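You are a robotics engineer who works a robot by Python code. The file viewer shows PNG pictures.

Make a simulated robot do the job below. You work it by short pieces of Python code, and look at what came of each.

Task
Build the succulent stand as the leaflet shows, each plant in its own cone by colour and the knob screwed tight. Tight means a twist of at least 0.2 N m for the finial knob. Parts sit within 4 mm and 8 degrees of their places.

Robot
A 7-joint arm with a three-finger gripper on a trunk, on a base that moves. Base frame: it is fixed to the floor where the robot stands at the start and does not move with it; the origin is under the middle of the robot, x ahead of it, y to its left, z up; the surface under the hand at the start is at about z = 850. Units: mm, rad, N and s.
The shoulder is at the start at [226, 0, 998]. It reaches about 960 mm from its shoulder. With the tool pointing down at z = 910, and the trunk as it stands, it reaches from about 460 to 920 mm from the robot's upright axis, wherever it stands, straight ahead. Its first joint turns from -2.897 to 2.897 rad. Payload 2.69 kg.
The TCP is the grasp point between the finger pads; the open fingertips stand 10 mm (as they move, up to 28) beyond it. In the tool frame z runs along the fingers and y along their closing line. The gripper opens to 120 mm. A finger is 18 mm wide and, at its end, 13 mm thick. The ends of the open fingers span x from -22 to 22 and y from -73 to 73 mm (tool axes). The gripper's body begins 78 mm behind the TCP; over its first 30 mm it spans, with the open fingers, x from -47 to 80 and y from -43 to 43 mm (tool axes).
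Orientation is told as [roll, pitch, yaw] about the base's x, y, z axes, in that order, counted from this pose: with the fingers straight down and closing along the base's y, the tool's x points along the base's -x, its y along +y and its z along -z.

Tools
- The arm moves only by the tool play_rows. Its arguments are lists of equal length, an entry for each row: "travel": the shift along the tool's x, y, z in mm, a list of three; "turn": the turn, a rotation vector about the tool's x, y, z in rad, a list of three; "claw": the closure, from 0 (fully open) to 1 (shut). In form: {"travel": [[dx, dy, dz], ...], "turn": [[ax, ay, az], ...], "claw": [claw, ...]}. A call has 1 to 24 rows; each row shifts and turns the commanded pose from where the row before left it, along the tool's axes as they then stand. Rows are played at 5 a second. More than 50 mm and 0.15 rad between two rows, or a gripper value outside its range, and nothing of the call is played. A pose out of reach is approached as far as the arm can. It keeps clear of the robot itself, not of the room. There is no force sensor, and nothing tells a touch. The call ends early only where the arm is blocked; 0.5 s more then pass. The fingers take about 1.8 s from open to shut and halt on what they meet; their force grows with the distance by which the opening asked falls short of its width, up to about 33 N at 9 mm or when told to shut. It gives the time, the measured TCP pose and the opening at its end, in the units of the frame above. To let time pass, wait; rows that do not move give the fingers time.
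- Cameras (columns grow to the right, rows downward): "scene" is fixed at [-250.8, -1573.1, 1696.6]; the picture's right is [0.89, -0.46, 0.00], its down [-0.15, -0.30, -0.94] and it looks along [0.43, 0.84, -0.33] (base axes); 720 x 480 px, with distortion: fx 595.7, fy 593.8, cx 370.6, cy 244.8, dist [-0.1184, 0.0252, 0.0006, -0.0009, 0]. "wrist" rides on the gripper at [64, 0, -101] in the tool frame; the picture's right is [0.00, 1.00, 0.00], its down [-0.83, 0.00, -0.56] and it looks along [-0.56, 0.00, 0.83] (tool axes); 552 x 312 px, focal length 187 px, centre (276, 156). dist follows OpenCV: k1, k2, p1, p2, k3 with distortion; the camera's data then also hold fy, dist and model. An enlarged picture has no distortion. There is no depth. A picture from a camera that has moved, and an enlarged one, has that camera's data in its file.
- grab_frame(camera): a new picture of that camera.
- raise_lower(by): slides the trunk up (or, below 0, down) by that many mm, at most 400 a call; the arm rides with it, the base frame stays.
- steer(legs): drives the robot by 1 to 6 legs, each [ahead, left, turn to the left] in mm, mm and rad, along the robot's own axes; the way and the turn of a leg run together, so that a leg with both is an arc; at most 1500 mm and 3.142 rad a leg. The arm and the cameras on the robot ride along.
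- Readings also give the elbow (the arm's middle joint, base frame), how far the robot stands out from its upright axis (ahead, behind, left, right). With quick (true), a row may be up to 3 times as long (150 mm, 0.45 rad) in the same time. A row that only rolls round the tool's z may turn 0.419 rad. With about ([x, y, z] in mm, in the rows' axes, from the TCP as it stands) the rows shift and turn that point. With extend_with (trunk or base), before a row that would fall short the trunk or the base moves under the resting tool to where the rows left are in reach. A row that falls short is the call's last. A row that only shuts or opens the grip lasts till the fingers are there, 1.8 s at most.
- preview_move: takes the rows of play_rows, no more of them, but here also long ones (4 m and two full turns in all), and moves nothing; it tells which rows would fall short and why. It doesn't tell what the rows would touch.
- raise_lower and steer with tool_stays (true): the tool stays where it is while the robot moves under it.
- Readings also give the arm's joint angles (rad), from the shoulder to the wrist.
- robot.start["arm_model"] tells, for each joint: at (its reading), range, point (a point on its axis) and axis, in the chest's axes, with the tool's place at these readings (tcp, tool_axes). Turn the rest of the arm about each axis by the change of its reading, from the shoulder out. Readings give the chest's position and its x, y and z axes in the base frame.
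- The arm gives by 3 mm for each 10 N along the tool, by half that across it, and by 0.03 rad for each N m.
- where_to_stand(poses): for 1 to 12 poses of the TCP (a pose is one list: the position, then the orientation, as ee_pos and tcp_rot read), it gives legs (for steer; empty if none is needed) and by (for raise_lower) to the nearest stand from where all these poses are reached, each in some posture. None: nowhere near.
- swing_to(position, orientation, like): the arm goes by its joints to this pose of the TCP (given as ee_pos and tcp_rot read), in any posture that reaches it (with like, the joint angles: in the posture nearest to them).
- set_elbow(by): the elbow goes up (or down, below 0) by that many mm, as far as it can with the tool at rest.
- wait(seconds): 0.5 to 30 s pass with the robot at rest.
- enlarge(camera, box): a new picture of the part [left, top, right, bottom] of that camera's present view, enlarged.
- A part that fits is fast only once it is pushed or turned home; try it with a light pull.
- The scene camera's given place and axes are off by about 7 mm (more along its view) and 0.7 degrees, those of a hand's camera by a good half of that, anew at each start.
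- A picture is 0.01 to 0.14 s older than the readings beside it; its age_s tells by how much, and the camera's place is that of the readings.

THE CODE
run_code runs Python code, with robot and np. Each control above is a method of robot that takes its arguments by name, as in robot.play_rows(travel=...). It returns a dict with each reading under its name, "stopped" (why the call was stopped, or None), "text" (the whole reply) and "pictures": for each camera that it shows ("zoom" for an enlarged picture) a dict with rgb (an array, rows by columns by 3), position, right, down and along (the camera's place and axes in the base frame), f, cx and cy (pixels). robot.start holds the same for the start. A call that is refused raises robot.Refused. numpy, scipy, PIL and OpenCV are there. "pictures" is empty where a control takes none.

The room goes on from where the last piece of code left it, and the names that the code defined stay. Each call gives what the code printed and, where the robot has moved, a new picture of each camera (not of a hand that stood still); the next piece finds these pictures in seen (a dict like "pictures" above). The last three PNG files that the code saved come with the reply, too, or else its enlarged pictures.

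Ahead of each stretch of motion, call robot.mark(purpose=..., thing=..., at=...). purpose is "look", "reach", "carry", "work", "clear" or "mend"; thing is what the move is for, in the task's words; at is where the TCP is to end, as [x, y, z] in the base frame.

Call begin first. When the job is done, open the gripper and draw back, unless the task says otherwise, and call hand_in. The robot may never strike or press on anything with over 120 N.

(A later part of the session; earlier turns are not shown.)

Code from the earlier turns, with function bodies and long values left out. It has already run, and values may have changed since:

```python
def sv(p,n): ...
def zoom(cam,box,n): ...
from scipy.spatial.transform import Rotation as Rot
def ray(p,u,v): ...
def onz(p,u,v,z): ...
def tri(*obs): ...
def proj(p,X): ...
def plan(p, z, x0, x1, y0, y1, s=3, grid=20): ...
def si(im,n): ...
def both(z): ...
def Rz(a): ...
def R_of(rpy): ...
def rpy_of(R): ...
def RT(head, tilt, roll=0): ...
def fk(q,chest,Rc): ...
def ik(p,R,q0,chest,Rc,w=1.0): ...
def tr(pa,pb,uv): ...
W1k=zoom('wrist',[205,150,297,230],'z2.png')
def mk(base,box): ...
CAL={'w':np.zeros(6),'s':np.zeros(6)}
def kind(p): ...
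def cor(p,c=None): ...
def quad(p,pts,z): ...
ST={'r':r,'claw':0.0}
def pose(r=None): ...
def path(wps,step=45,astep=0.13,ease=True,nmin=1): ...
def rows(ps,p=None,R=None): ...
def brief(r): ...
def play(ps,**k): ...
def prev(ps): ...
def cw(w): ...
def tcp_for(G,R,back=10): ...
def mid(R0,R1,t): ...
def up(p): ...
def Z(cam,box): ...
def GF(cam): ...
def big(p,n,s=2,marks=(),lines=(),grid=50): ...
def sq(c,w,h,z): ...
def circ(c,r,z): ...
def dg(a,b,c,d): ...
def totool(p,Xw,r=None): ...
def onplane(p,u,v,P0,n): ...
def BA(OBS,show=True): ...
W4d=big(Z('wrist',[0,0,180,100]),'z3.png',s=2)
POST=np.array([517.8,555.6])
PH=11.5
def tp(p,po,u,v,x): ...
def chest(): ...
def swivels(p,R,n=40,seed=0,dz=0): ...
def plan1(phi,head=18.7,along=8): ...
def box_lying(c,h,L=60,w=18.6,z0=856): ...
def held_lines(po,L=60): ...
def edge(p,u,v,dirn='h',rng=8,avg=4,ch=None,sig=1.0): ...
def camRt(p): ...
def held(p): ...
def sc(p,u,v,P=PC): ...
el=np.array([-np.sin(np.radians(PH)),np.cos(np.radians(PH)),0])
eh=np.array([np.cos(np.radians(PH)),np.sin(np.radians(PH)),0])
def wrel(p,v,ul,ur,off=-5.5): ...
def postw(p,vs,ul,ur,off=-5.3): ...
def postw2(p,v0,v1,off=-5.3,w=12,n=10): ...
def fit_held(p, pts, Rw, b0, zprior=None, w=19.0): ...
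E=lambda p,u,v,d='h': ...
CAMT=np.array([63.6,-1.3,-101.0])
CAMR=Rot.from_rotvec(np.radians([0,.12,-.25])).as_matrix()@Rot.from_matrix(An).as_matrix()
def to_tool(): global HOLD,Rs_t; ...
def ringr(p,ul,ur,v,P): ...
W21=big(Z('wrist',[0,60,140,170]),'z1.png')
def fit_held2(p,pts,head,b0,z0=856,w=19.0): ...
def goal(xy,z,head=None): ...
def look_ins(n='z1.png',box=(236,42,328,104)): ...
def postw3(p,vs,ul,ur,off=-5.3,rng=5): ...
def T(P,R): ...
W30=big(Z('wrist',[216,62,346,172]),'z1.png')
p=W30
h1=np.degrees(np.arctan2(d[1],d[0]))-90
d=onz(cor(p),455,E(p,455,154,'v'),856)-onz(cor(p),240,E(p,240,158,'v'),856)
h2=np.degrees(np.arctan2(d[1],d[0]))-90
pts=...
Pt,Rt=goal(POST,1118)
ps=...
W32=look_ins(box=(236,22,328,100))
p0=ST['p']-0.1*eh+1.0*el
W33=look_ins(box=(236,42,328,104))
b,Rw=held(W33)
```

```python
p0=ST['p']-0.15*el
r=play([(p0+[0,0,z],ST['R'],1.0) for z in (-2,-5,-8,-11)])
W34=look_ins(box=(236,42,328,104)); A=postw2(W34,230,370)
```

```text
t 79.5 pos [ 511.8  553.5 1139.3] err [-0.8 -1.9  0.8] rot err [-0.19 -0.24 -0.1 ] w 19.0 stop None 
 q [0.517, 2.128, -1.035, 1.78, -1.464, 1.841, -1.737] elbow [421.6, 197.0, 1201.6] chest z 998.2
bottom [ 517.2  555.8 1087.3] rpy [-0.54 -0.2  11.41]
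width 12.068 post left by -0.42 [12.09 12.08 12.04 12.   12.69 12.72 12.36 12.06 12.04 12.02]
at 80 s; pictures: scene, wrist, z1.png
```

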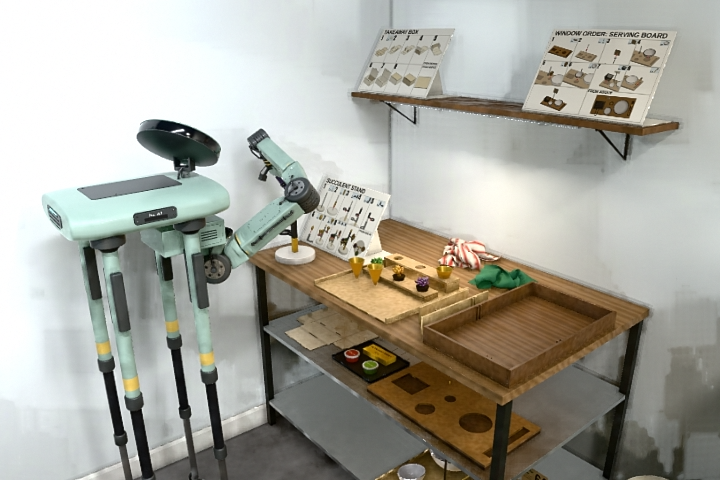

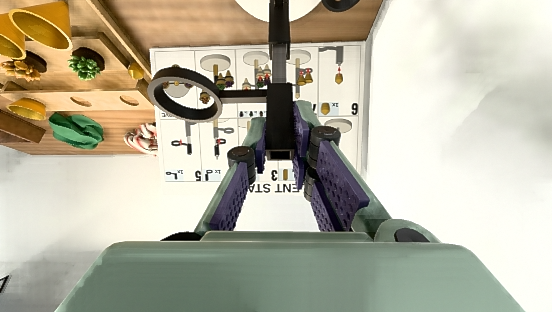

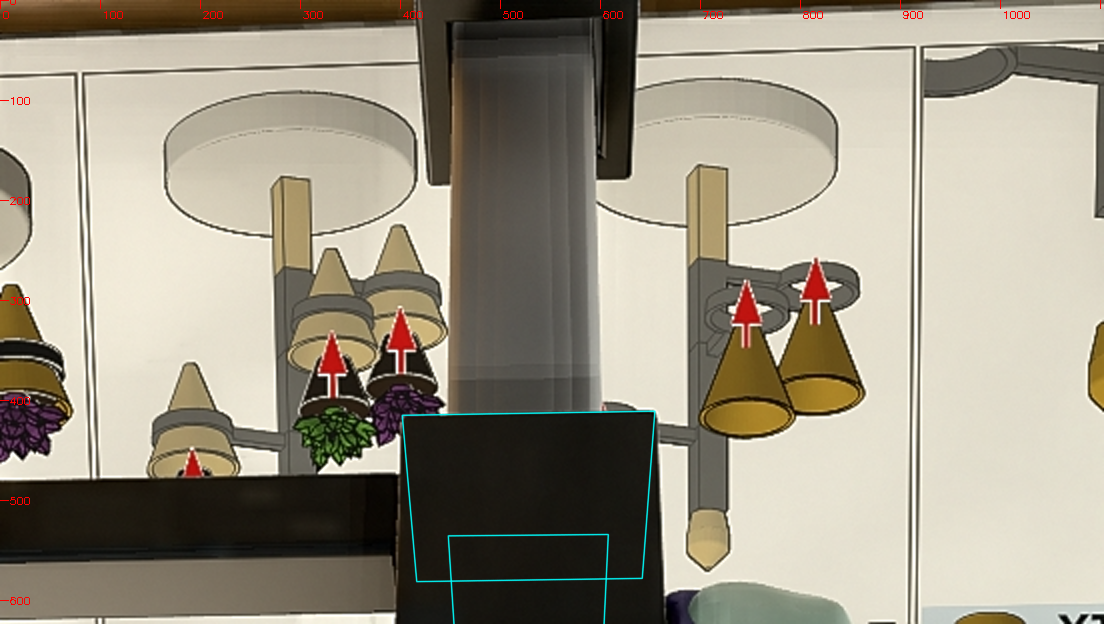

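```python
ps=path([(ST['p']+[0,0,-44.6],ST['R'],1.0)],step=15)
r=play(ps)
W35=look_ins(box=(216,42,348,116))
W35k=big(Z('wrist',[70,30,180,130]),'z2.png')
S35=big(Z('scene',[345,180,405,275]),'z3.png',s=2)
```

```text
t 80.8 pos [ 514.   554.1 1094.8] err [ 1.4 -1.3  0.9] rot err [-0.09  0.01 -0.01] w 19.0 stop None 
 q [0.532, 2.065, -1.075, 1.887, -1.506, 1.803, -1.672] elbow [433.5, 189.6, 1181.8] chest z 998.8
bottom [ 517.6  554.6 1043.8] rpy [-0.37  0.   11.38]
at 81 s; pictures: scene, wrist, z1.png, z2.png, z3.png
```

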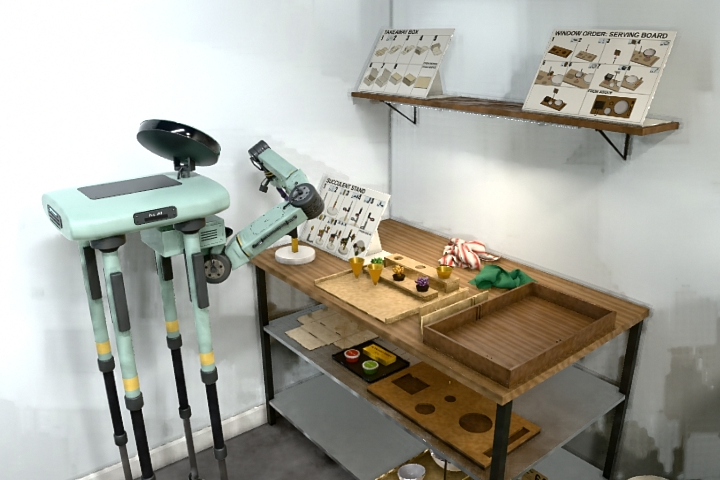

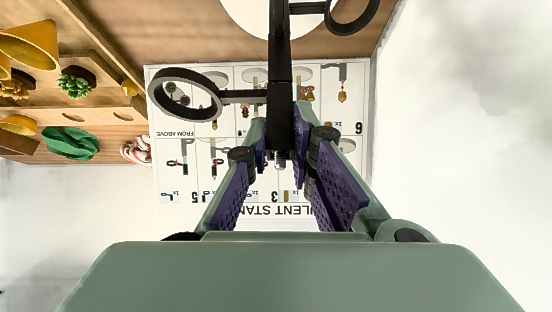

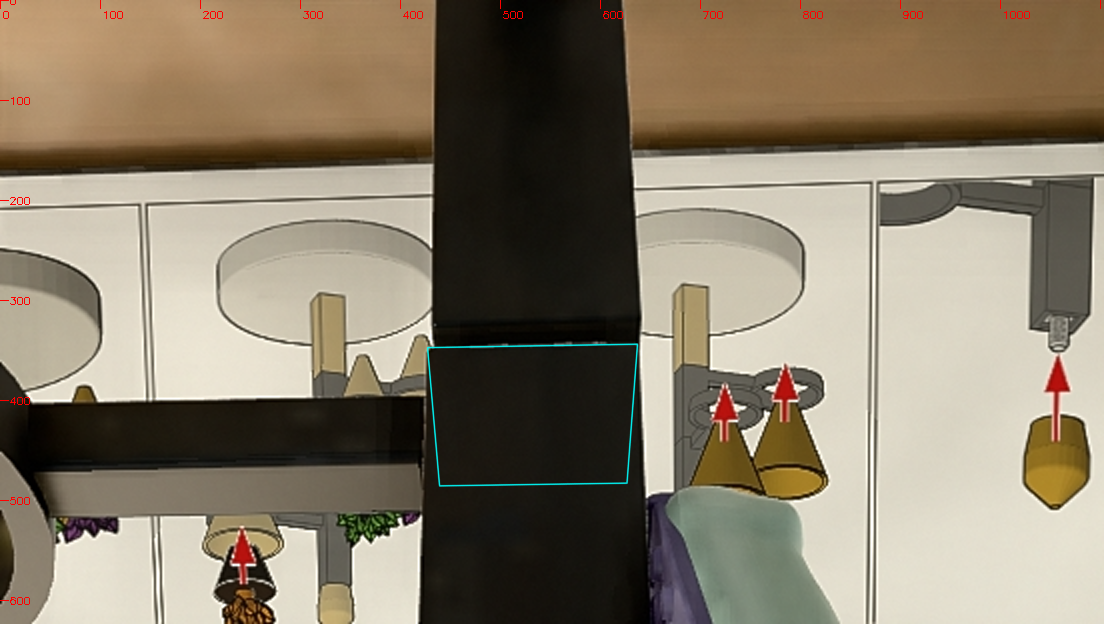

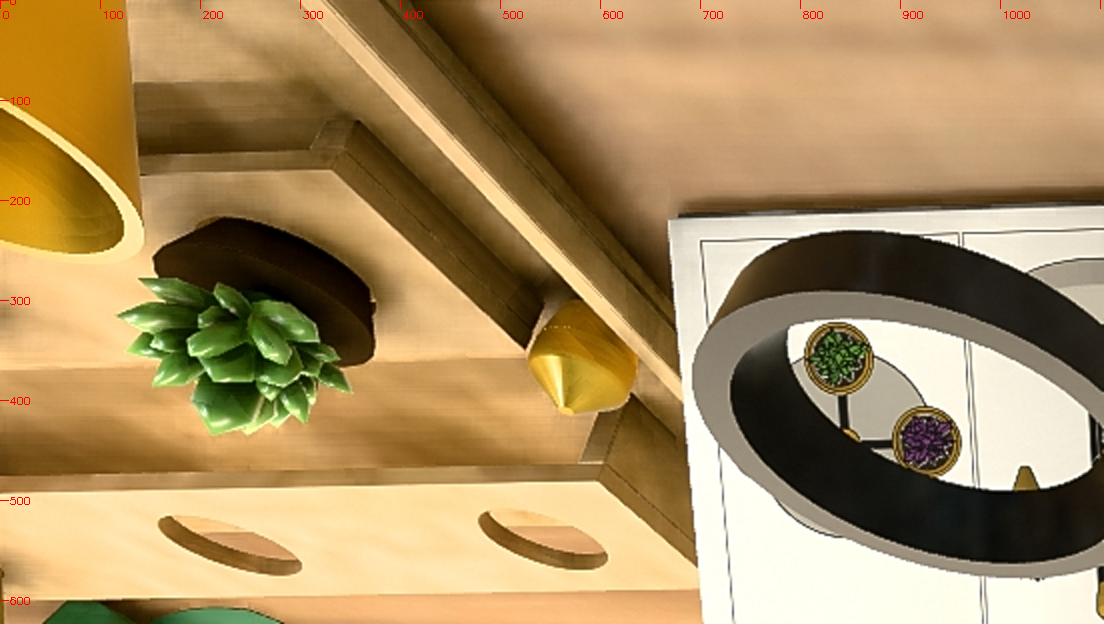

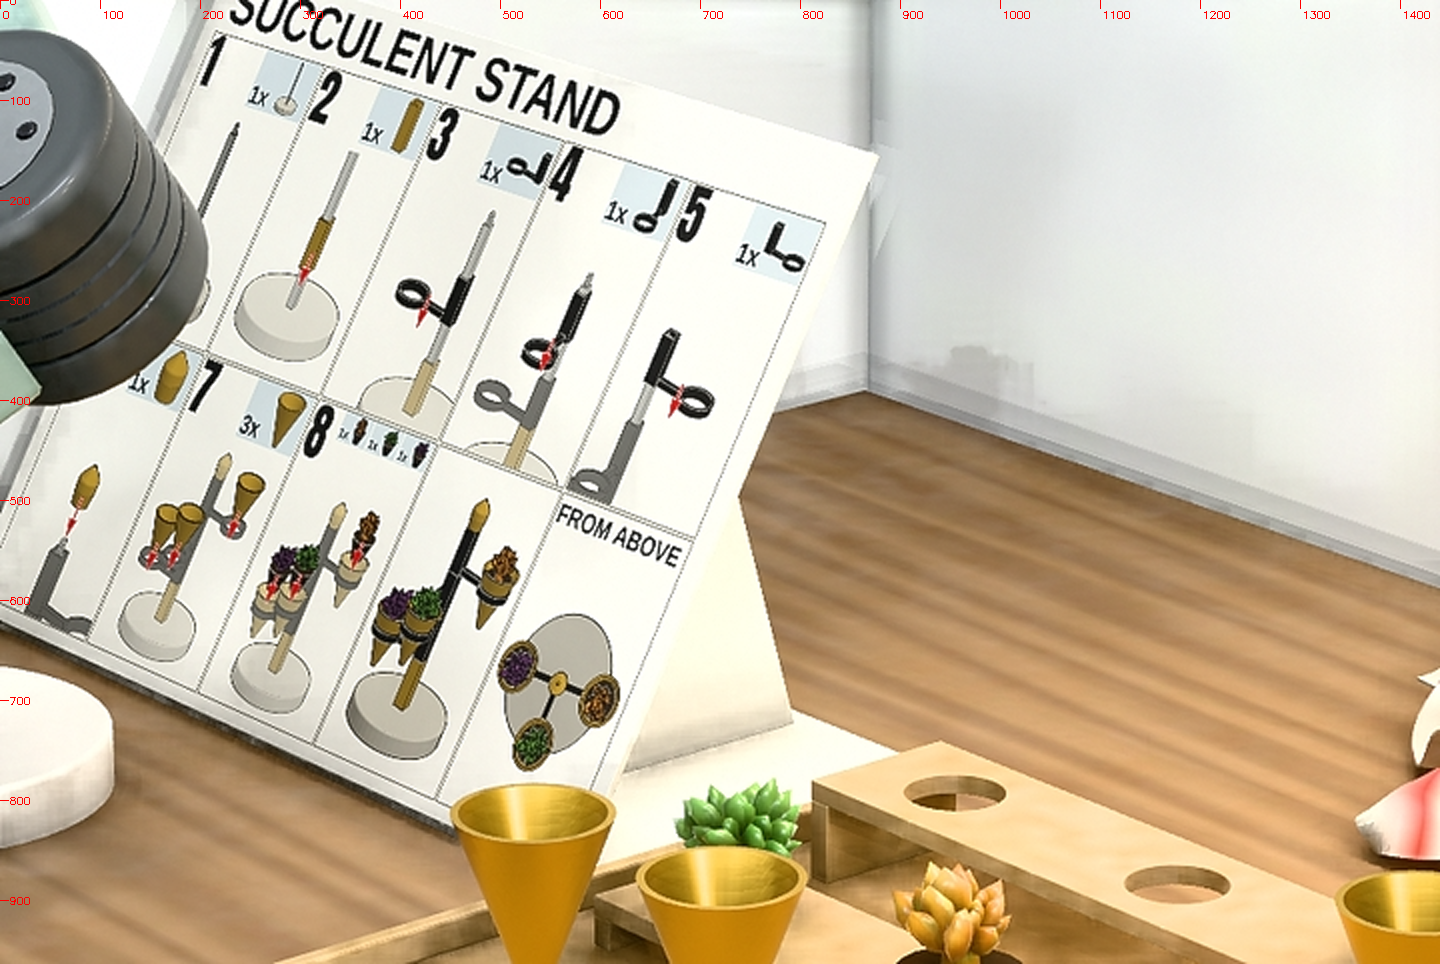

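```python
Wf=GF('wrist')
p0=ST['p']+[0,0,-2.4]; R0=ST['R']
r=play([(p0,R0,1.0),(p0,R0,cw(36))])
T3=lambda *o: tri(*[(cor(p),u,v) for p,u,v in o])
print('leaflet BR',T3((W35k,668,220),(W1k,393,134),(W21,643,177),(W4d,957,35)))
print('leaflet TR',T3((S35,879,157),(Wf,162,219)))
print('knob tip',T3((W35k,568,411),(W21,566,361),(W4d,882,247),(W1k,313,225)))
print('rack back-left top',onz(cor(W1k),299,192,875),'front-left top',onz(cor(W1k),293,111,875))
print('cone rack front-left top',onz(cor(W1k),296,262,895))
print('rim inner top',onz(cor(W1k),339,150,868),onz(cor(W1k),342,290,868),'rim outer',onz(cor(W1k),352,150,868))
print('green plug',T3((W35k,262,300),(W21,193,272),(W4d,608,135),(W1k,208,169)))
si(plan(cor(W1k),880,660,860,180,400,5),'z1.png')
```

```text
t 81.7 pos [ 511.7  554.6 1093.5] err [-0.9 -0.8  2. ] rot err [-0.09  0.01 -0.01] w 36.1 stop None 
 q [0.532, 2.063, -1.077, 1.892, -1.506, 1.801, -1.669] elbow [433.5, 189.6, 1181.8] chest z 998.8
leaflet BR (array([697.089, 330.616, 855.259]), [1.4, 3.3, 1.1, 2.1])
leaflet TR (array([ 850.578,  367.762, 1113.291]), [4.0, 4.0])
knob tip (array([744.523, 291.71 , 893.831]), [1.2, 1.5, 1.9, 2.4])
rack back-left top [735.105 280.482 875.   ] front-left top [670.879 266.107 875.   ]
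cone rack front-left top [775.862 287.379 895.   ]
rim inner top [701.283 298.47  868.   ] [833.914 327.441 868.   ] rim outer [699.474 306.085 868.   ]
green plug (array([716.414, 224.341, 888.396]), [1.5, 1.0, 2.2, 1.8])
at 82 s; pictures: scene, wrist, z1.png
```

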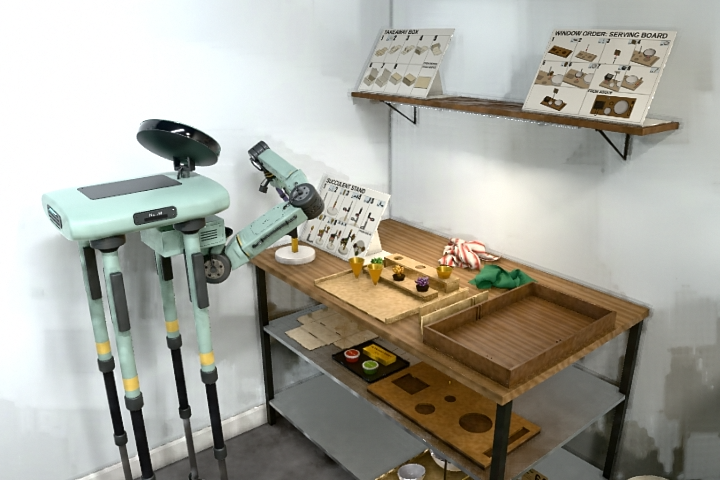

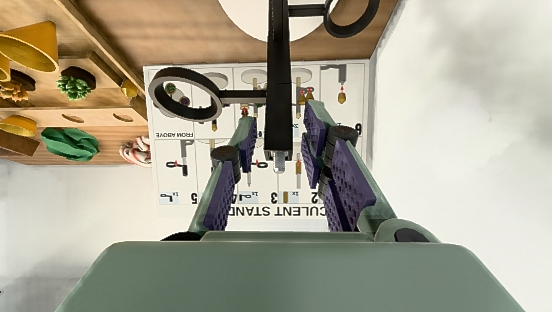

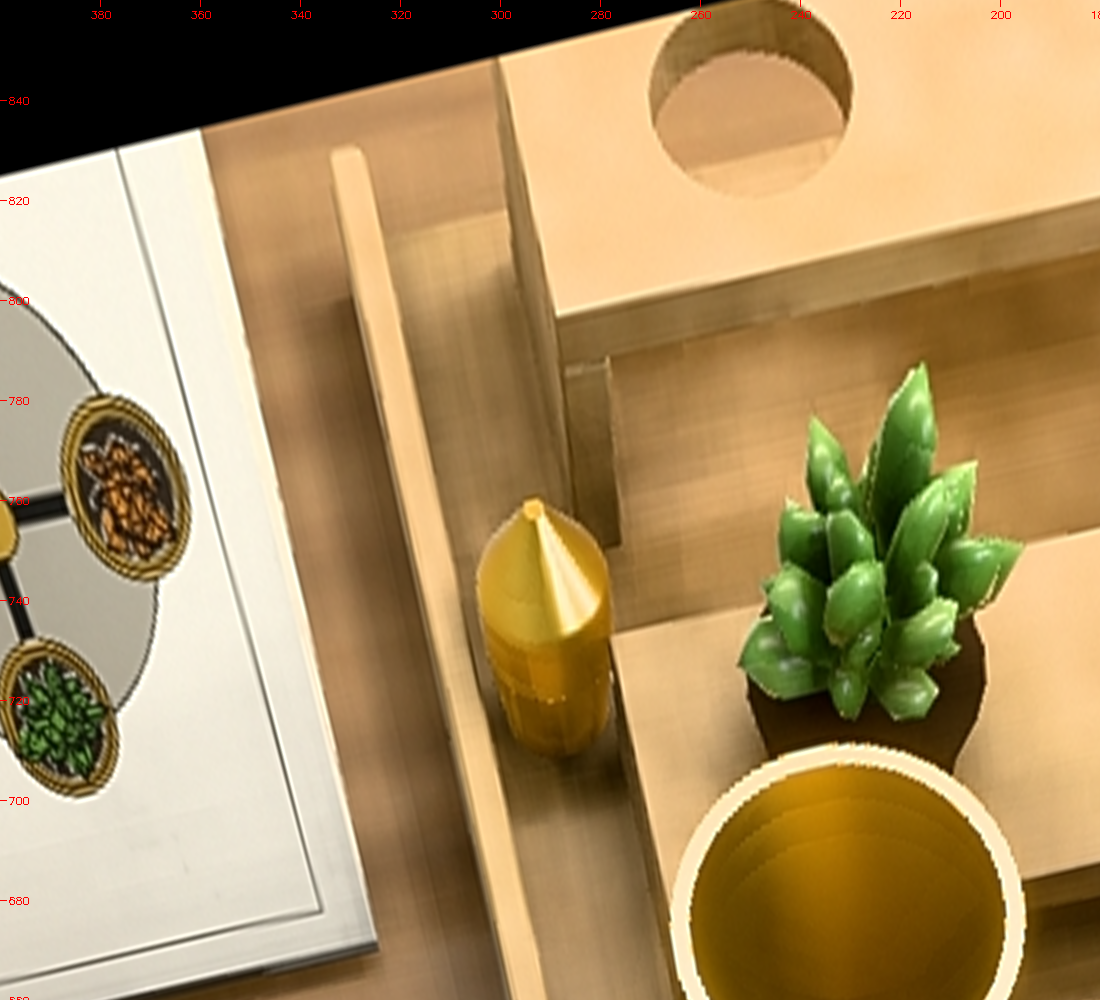

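```python
robot.mark(purpose='clear',thing='third (top) ring arm',at=list(map(float,ST['p']+[0,0,35])))
r=robot.raise_lower(by=35); ST['r']=r; ST['p']=ST['p']+[0,0,35]; brief(r); print(r['trunk travel left (down, up)'])
KN=np.array([744.2,291.3]); p0=ST['p']; R0=ST['R']
for h in (24,21,18):
    RK=RT(h,0); PK=np.r_[KN,899]
    print(h,end=' ')
    prev([T(p0+[-10,-2,35],R0),T([560,420,1130],RT(14,15)),T([690,290,1000],RK),T(PK+[0,0,50],RK),T(PK,RK),T(PK+[0,0,60],RK),T([640,330,1100],RT(35,0)),T([540,480,1155],RT(60,0)),T(np.r_[POST,1150],RT(70,0)),T(np.r_[POST,1125],RT(70,0))])
```

```text
t 82.7 pos [ 512.6  554.5 1128.5] err [-0.  -0.9  2. ] rot err [-0.09  0.01 -0.01] w 36.1 stop None 
 q [0.532, 2.065, -1.077, 1.888, -1.504, 1.801, -1.67] elbow [433.9, 189.4, 1216.2] chest z 1031.4
[-610.0, 3.0]
24 10 every row is in reach
21 10 every row is in reach
18 10 every row is in reach
at 83 s; pictures: scene, wrist
```

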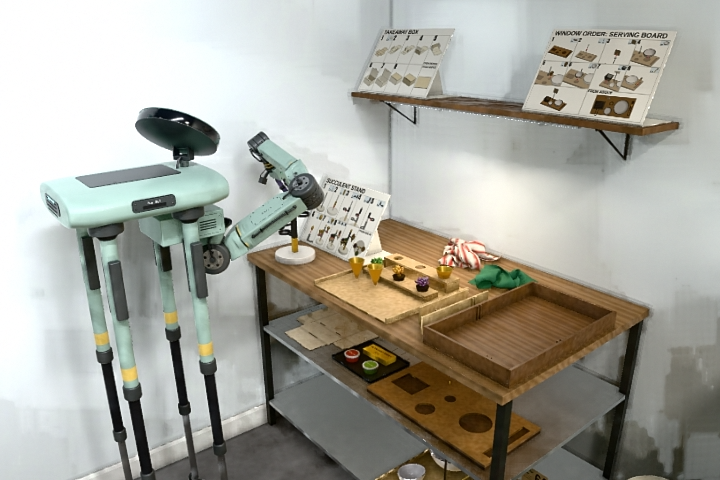

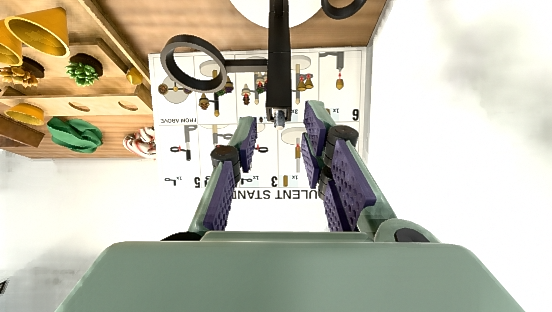

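```python
RK=RT(23,0); PK=np.r_[KN,899]
ps=path([(p0+[-6,-2,30],R0,cw(36)),(np.array([560,420,1140.]),RT(14,18),cw(36)),(np.array([690,288,1010.]),RT(22,3),cw(36)),(PK+[0,0,48],RK,cw(36))])
ps=[(p,R,cw(36)) for p,R,c in ps]; print(np.array([p[0] for p in ps]).round(0))
robot.mark(purpose='reach',thing='finial knob',at=list(map(float,PK)))
r=play(ps); po36=pose()
W36=big(Z('wrist',[206,60,356,170]),'z1.png',marks=[np.r_[KN,895],np.r_[KN,856]],lines=[circ(KN,13,881)])
S36=big(Z('scene',[345,195,415,275]),'z2.png',s=2)
S36p=big(Z('scene',[262,188,330,272]),'z3.png',s=2,lines=[sq(POST,18.8,PH,1097.5),circ(POST,80,871),circ(POST+72*el[:2],26,942.5),circ(POST-72*eh[:2],26,997.5),circ(POST-72*el[:2],26,1052.5)])
```

```text
[[ 508.  554. 1150.]
 [ 518.  519. 1154.]
 [ 533.  479. 1149.]
 [ 550.  440. 1144.]
 [ 570.  403. 1134.]
 [ 592.  370. 1117.]
 [ 614.  341. 1095.]
 [ 637.  315. 1069.]
 [ 663.  296. 1040.]
 [ 691.  288. 1009.]
 [ 719.  289.  977.]
 [ 736.  290.  957.]
 [ 744.  291.  947.]]
t 85.8 pos [744.  290.2 950.1] err [-0.2 -1.1  3.1] rot err [0.09 0.23 0.38] w 36.1 stop None 
 q [0.771, 1.745, -1.396, 1.201, -1.464, 1.798, -2.876] elbow [450.2, 99.3, 1103.9] chest z 1033.2
at 86 s; pictures: scene, wrist, z1.png, z2.png, z3.png
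```

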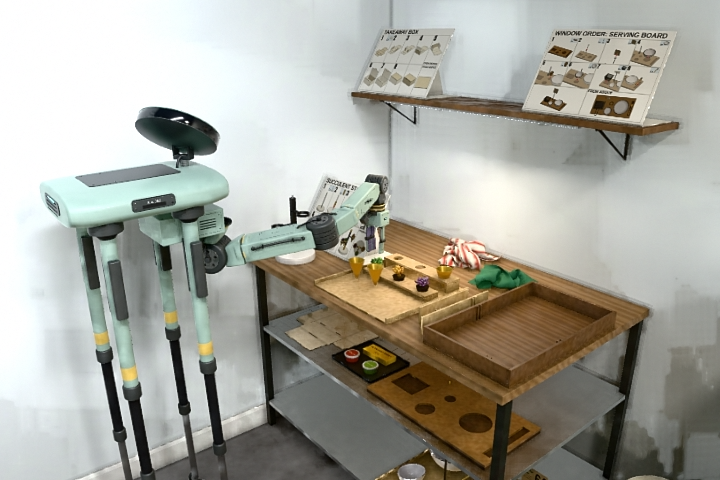

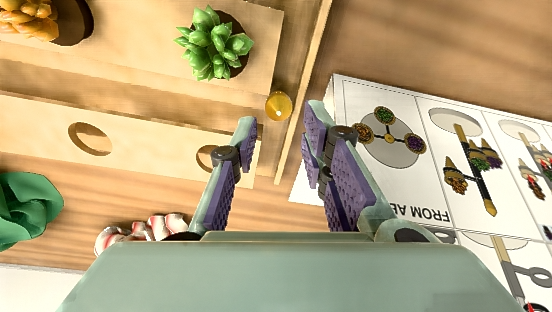

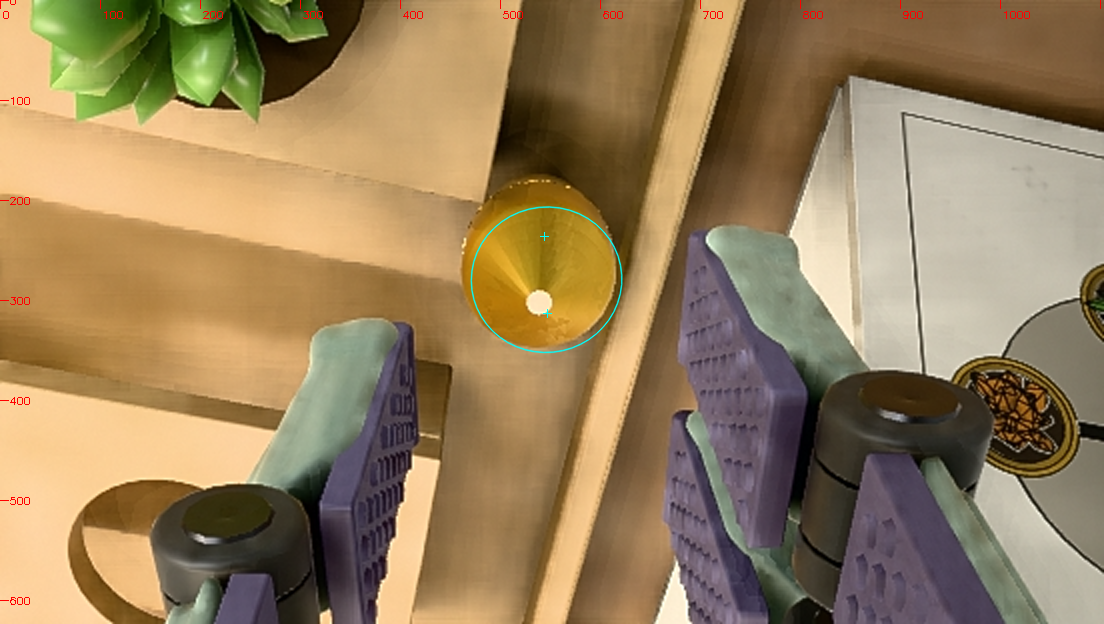

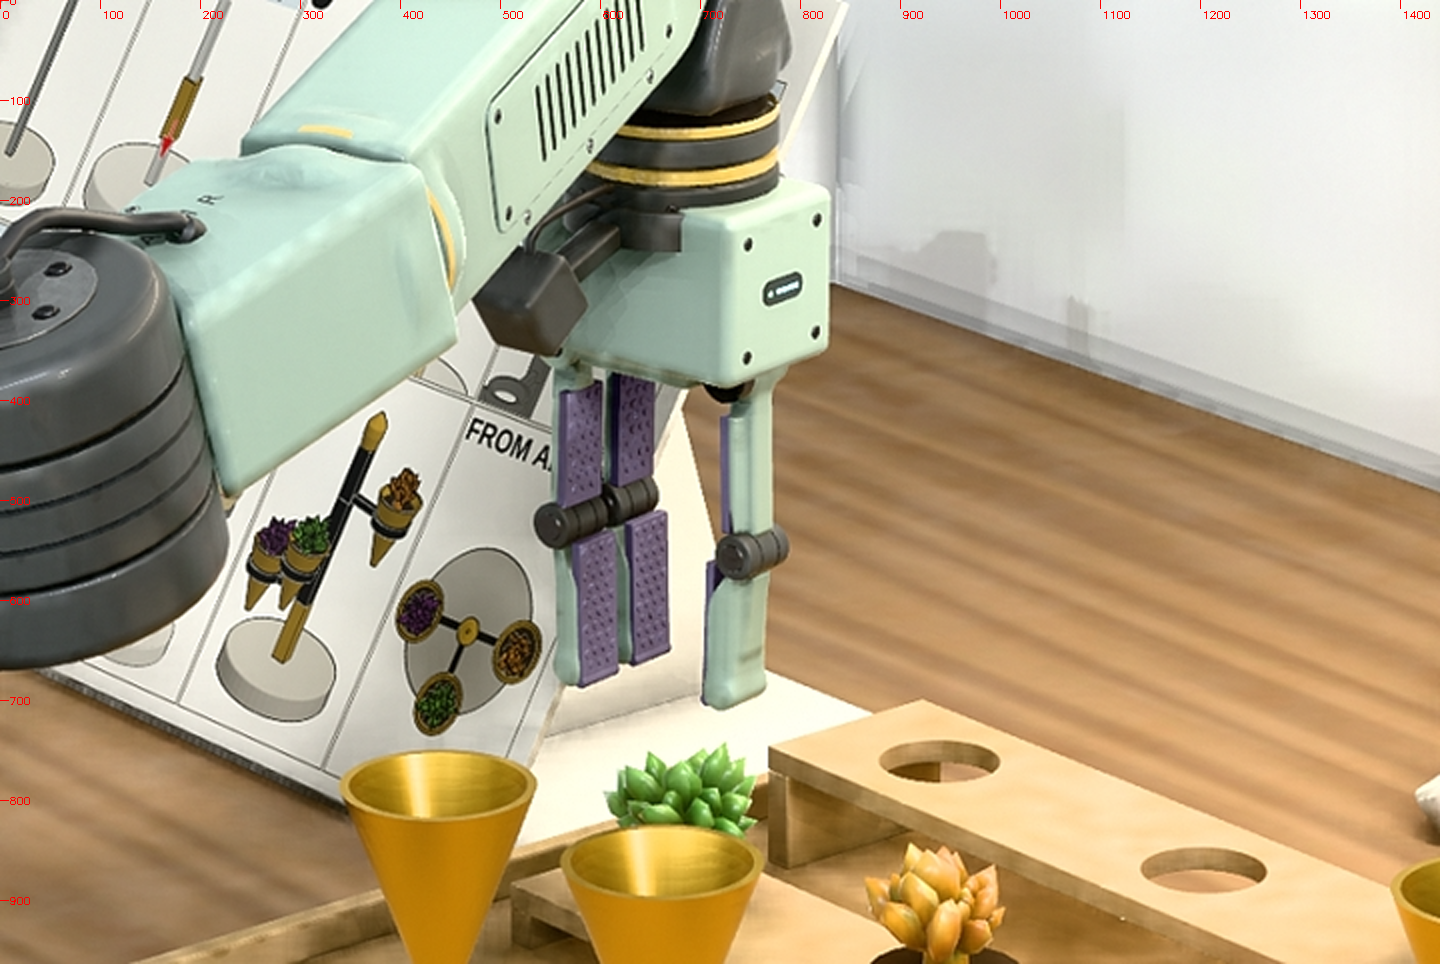

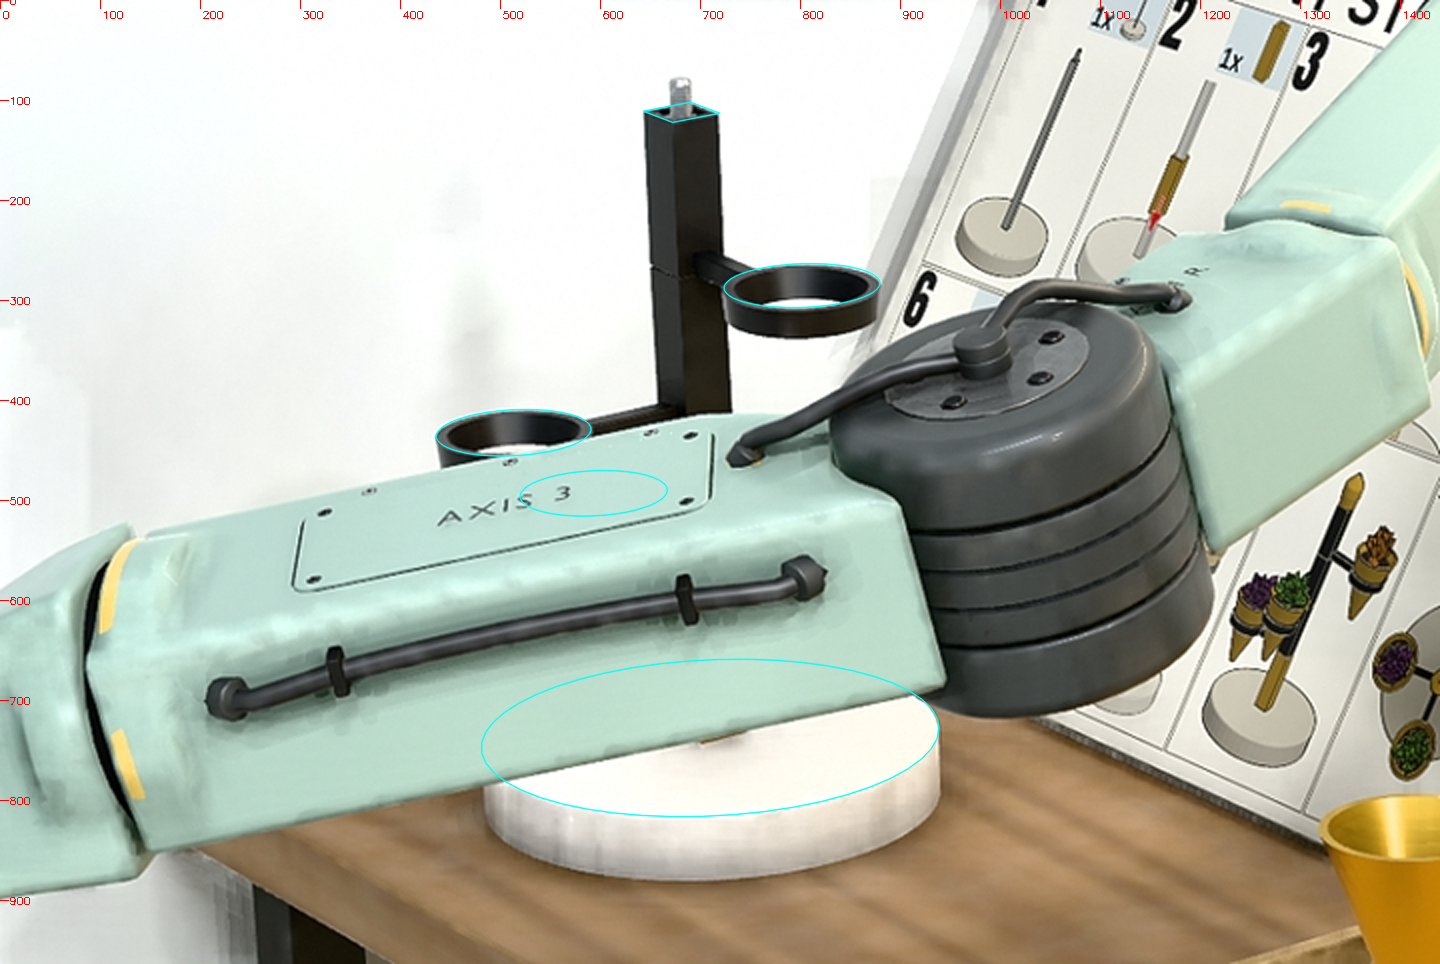

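```python
kt=T3((W36,539,302.5),(W35k,568,411),(W21,566,361),(W4d,882,247),(W1k,313,225)); print(kt, onz(cor(W36),539,302.5,896),totool(0,onz(cor(W36),539,302.5,896)))
print('rack corner',T3((W36,484,203),(W1k,299,192)),'cone rack corner',T3((W36,441,460),(W1k,296,262),(W35k,598,482)))
print('leaflet BR',onz(cor(W36),850,76,857))
print('knob radius',[np.linalg.norm((onz(cor(W36),u,v,880)-onz(cor(W36),539,302.5,896))[:2]).round(1) for u,v in [(462,272),(616,272),(539,348)]])
Kc=onz(cor(W36),539,302.5,896)
def foot(c,R,w,z):
    out=[]
    for x0,x1,y0,y1 in [(-9,9,-w/2-13,-w/2),(-22,22,w/2,w/2+13)]:
        out.append(np.array([np.r_[c[:2],z]+R@[x,y,0] for x,y in [(x0,y0),(x1,y0),(x1,y1),(x0,y1),(x0,y0)]]))
    return out
big(Z('wrist',[206,60,356,170]),'z1.png',lines=foot(Kc,RK,36,875)+[circ(Kc,13,881),circ(Kc,13,869)]);
W36g=big(Z('wrist',[160,0,300,90]),'z2.png')
```

```text
(array([744.698, 291.117, 893.417]), [1.8, 1.1, 1.9, 2.0, 2.4]) [742.715 289.083 896.   ] [ 1.46  -0.678 54.103]
rack corner (array([738.709, 278.853, 871.575]), [1.9, 1.9]) cone rack corner (array([774.823, 286.113, 897.817]), [1.1, 1.9, 1.5])
leaflet BR [696.152 328.369 857.   ]
knob radius [np.float64(13.2), np.float64(13.4), np.float64(14.8)]
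at 86 s; pictures: z1.png, z2.png
```

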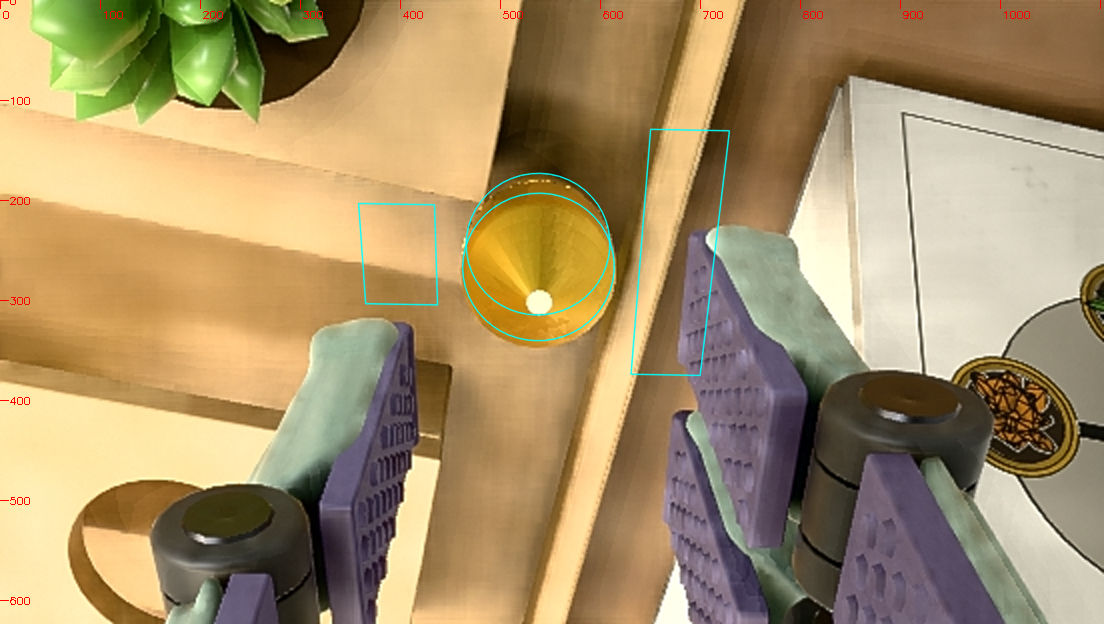

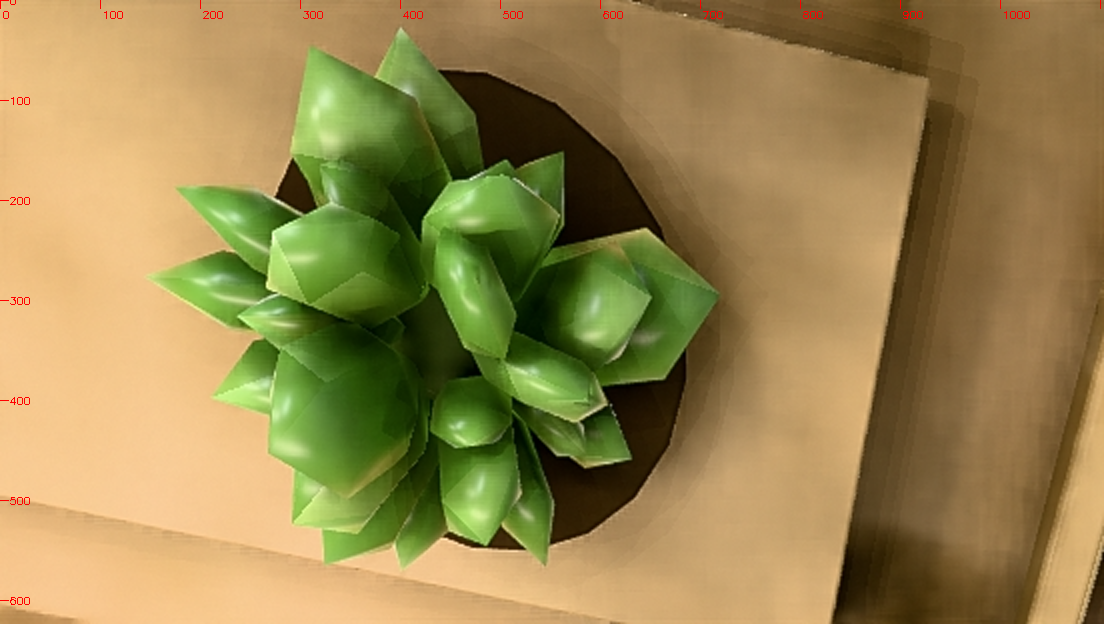

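```python
def cam2tool(p,Xw):
    o,A=camRt(p); c=CAL['w']; ot=CAMT+CAMR@c[:3]; At=CAMR@Rot.from_rotvec(c[3:]).as_matrix(); return ot+At@((np.array(Xw)-o)@A)
kt_=cam2tool(W36,onz(cor(W36),539,302.5,893.7)); print('knob tip in tool',kt_, 'cam z-based TCP z',893.7+kt_[2])
PK=ST['p']+RK@[kt_[0]-0.7,kt_[1]-0.3,0]; PK[2]=899.0; print(PK)
r=play(path([(PK,RK,cw(36))],step=16))
W37=big(Z('wrist',[216,85,346,185]),'z1.png')
S37=big(Z('scene',[350,220,410,275]),'z2.png',s=2)
print(cam2tool(W37,np.r_[0,0,0])*0+camRt(W37)[0])
```

```text
knob tip in tool [ 0.634 -0.399 57.608] cam z-based TCP z 951.3081985226829
[744.534 290.683 899.   ]
t 87.1 pos [745.  289.9 901.2] err [ 0.5 -0.8  2.2] rot err [0.06 0.15 0.2 ] w 36.1 stop None 
 q [0.794, 1.679, -1.438, 1.257, -1.506, 1.73, -2.857] elbow [447.0, 90.3, 1077.2] chest z 1033.2
[ 685.87   262.435 1007.886]
at 87 s; pictures: scene, wrist, z1.png, z2.png
```

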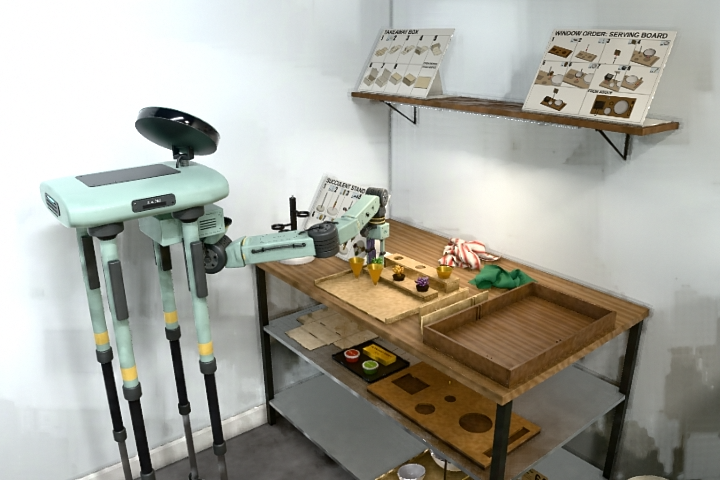

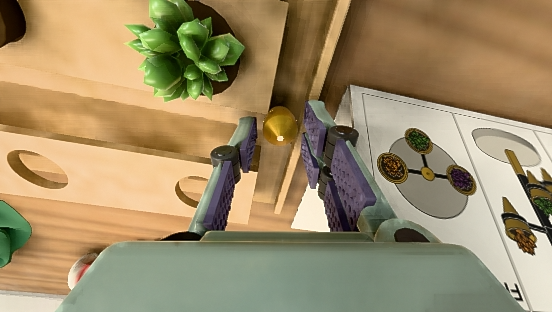

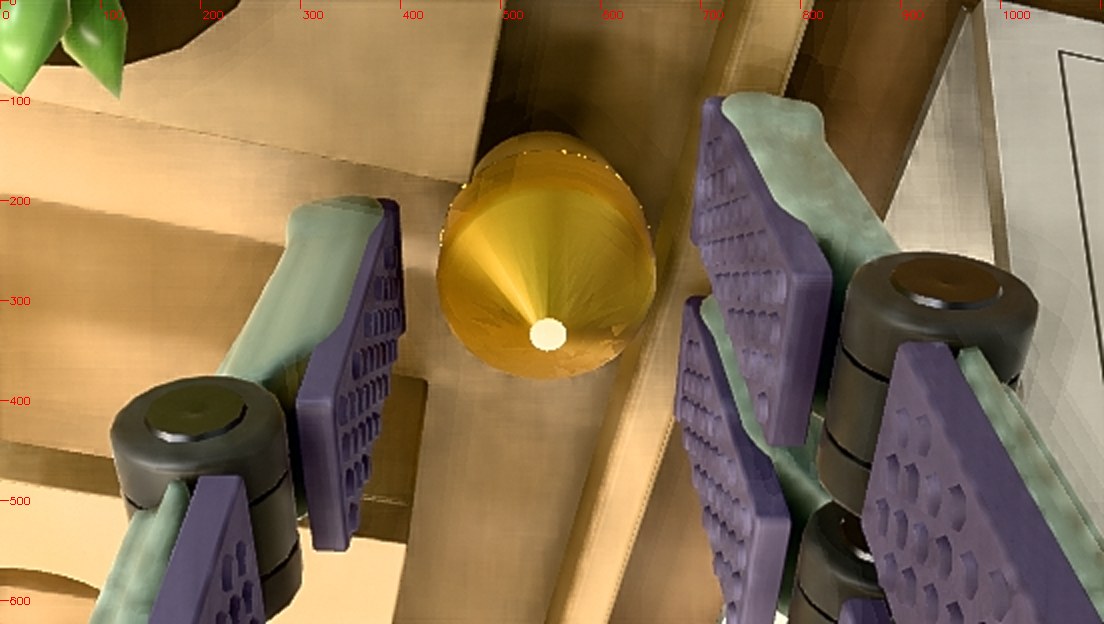

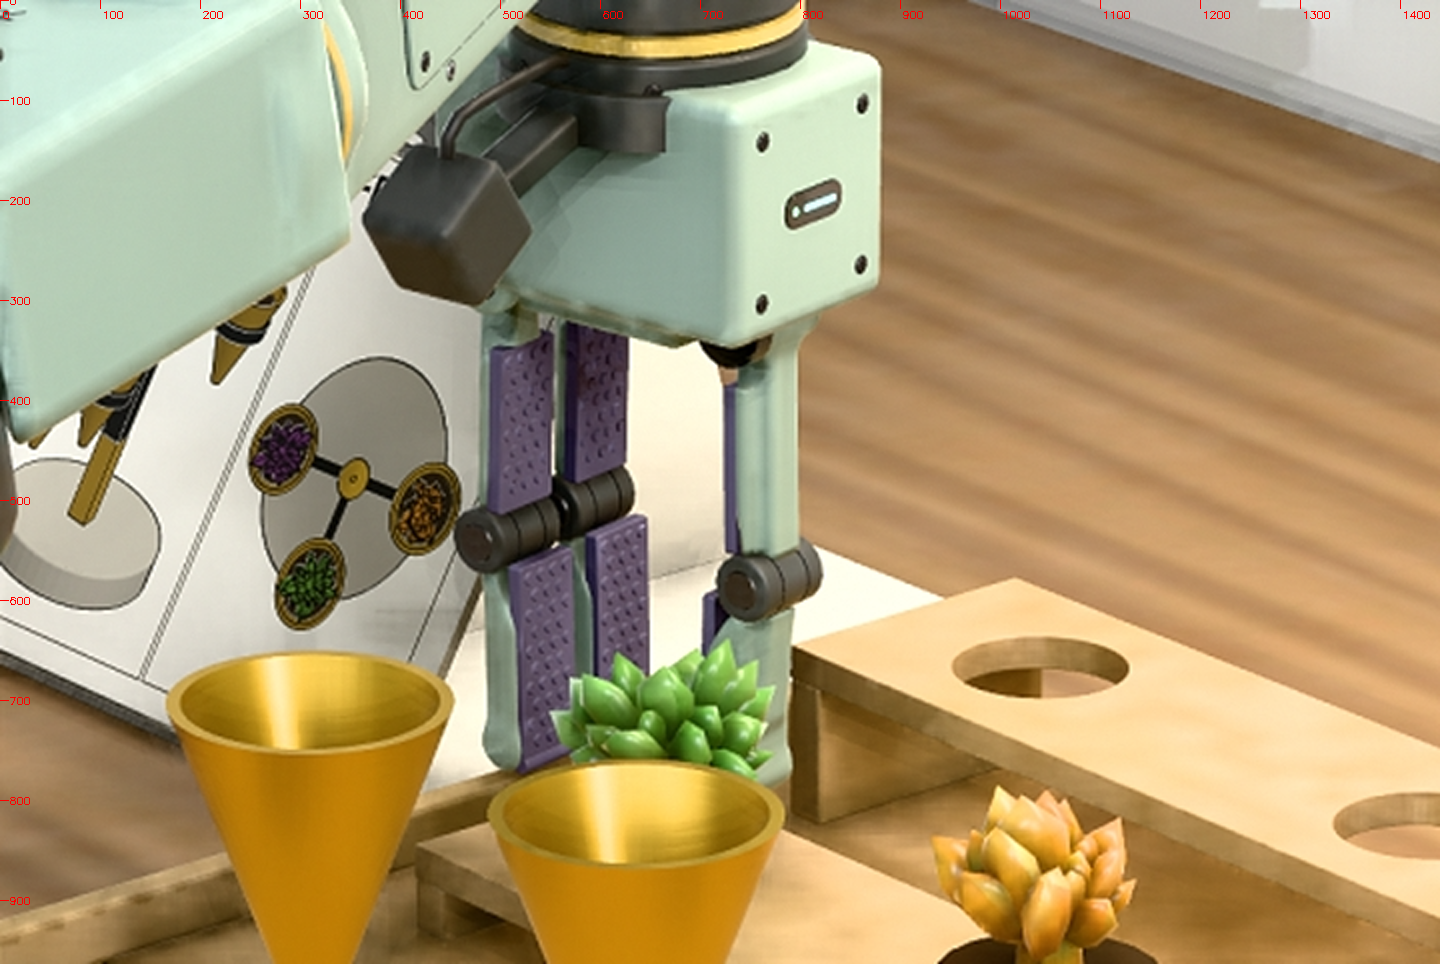

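```python
PK=PK+[0,0,-1.5]
r=play([(PK,RK,cw(36)),(PK,RK,1.0),(PK,RK,1.0)]); po38=pose()
W38=big(Z('wrist',[236,92,328,156]),'z1.png')
robot.mark(purpose='carry',thing='finial knob',at=[517.8,555.6,1148.])
bk=-np.array([np.cos(np.radians(12)),np.sin(np.radians(12)),0])
r=play([(PK+[0,0,z]+bk*b_,RK,1.0) for z,b_ in ((3,0),(11,0),(25,0),(45,2),(65,8),(75,14))])
W39=big(Z('wrist',[236,92,328,156]),'z2.png')
S39=big(Z('scene',[355,225,400,265]),'z3.png',s=2)
```

```text
t 88.2 pos [745.8 290.7 900.8] err [1.3 0.  3.3] rot err [0.16 0.07 0.2 ] w 26.5 stop None 
 q [0.794, 1.677, -1.438, 1.255, -1.506, 1.728, -2.859] elbow [447.0, 90.3, 1077.2] chest z 1033.2
t 89.9 pos [731.6 286.9 976.1] err [ 0.8 -0.9  3.6] rot err [0.06 0.15 0.2 ] w 26.5 stop None 
 q [0.801, 1.78, -1.37, 1.236, -1.431, 1.826, -2.857] elbow [440.5, 90.9, 1116.8] chest z 1033.1
at 90 s; pictures: scene, wrist, z1.png, z2.png, z3.png
```

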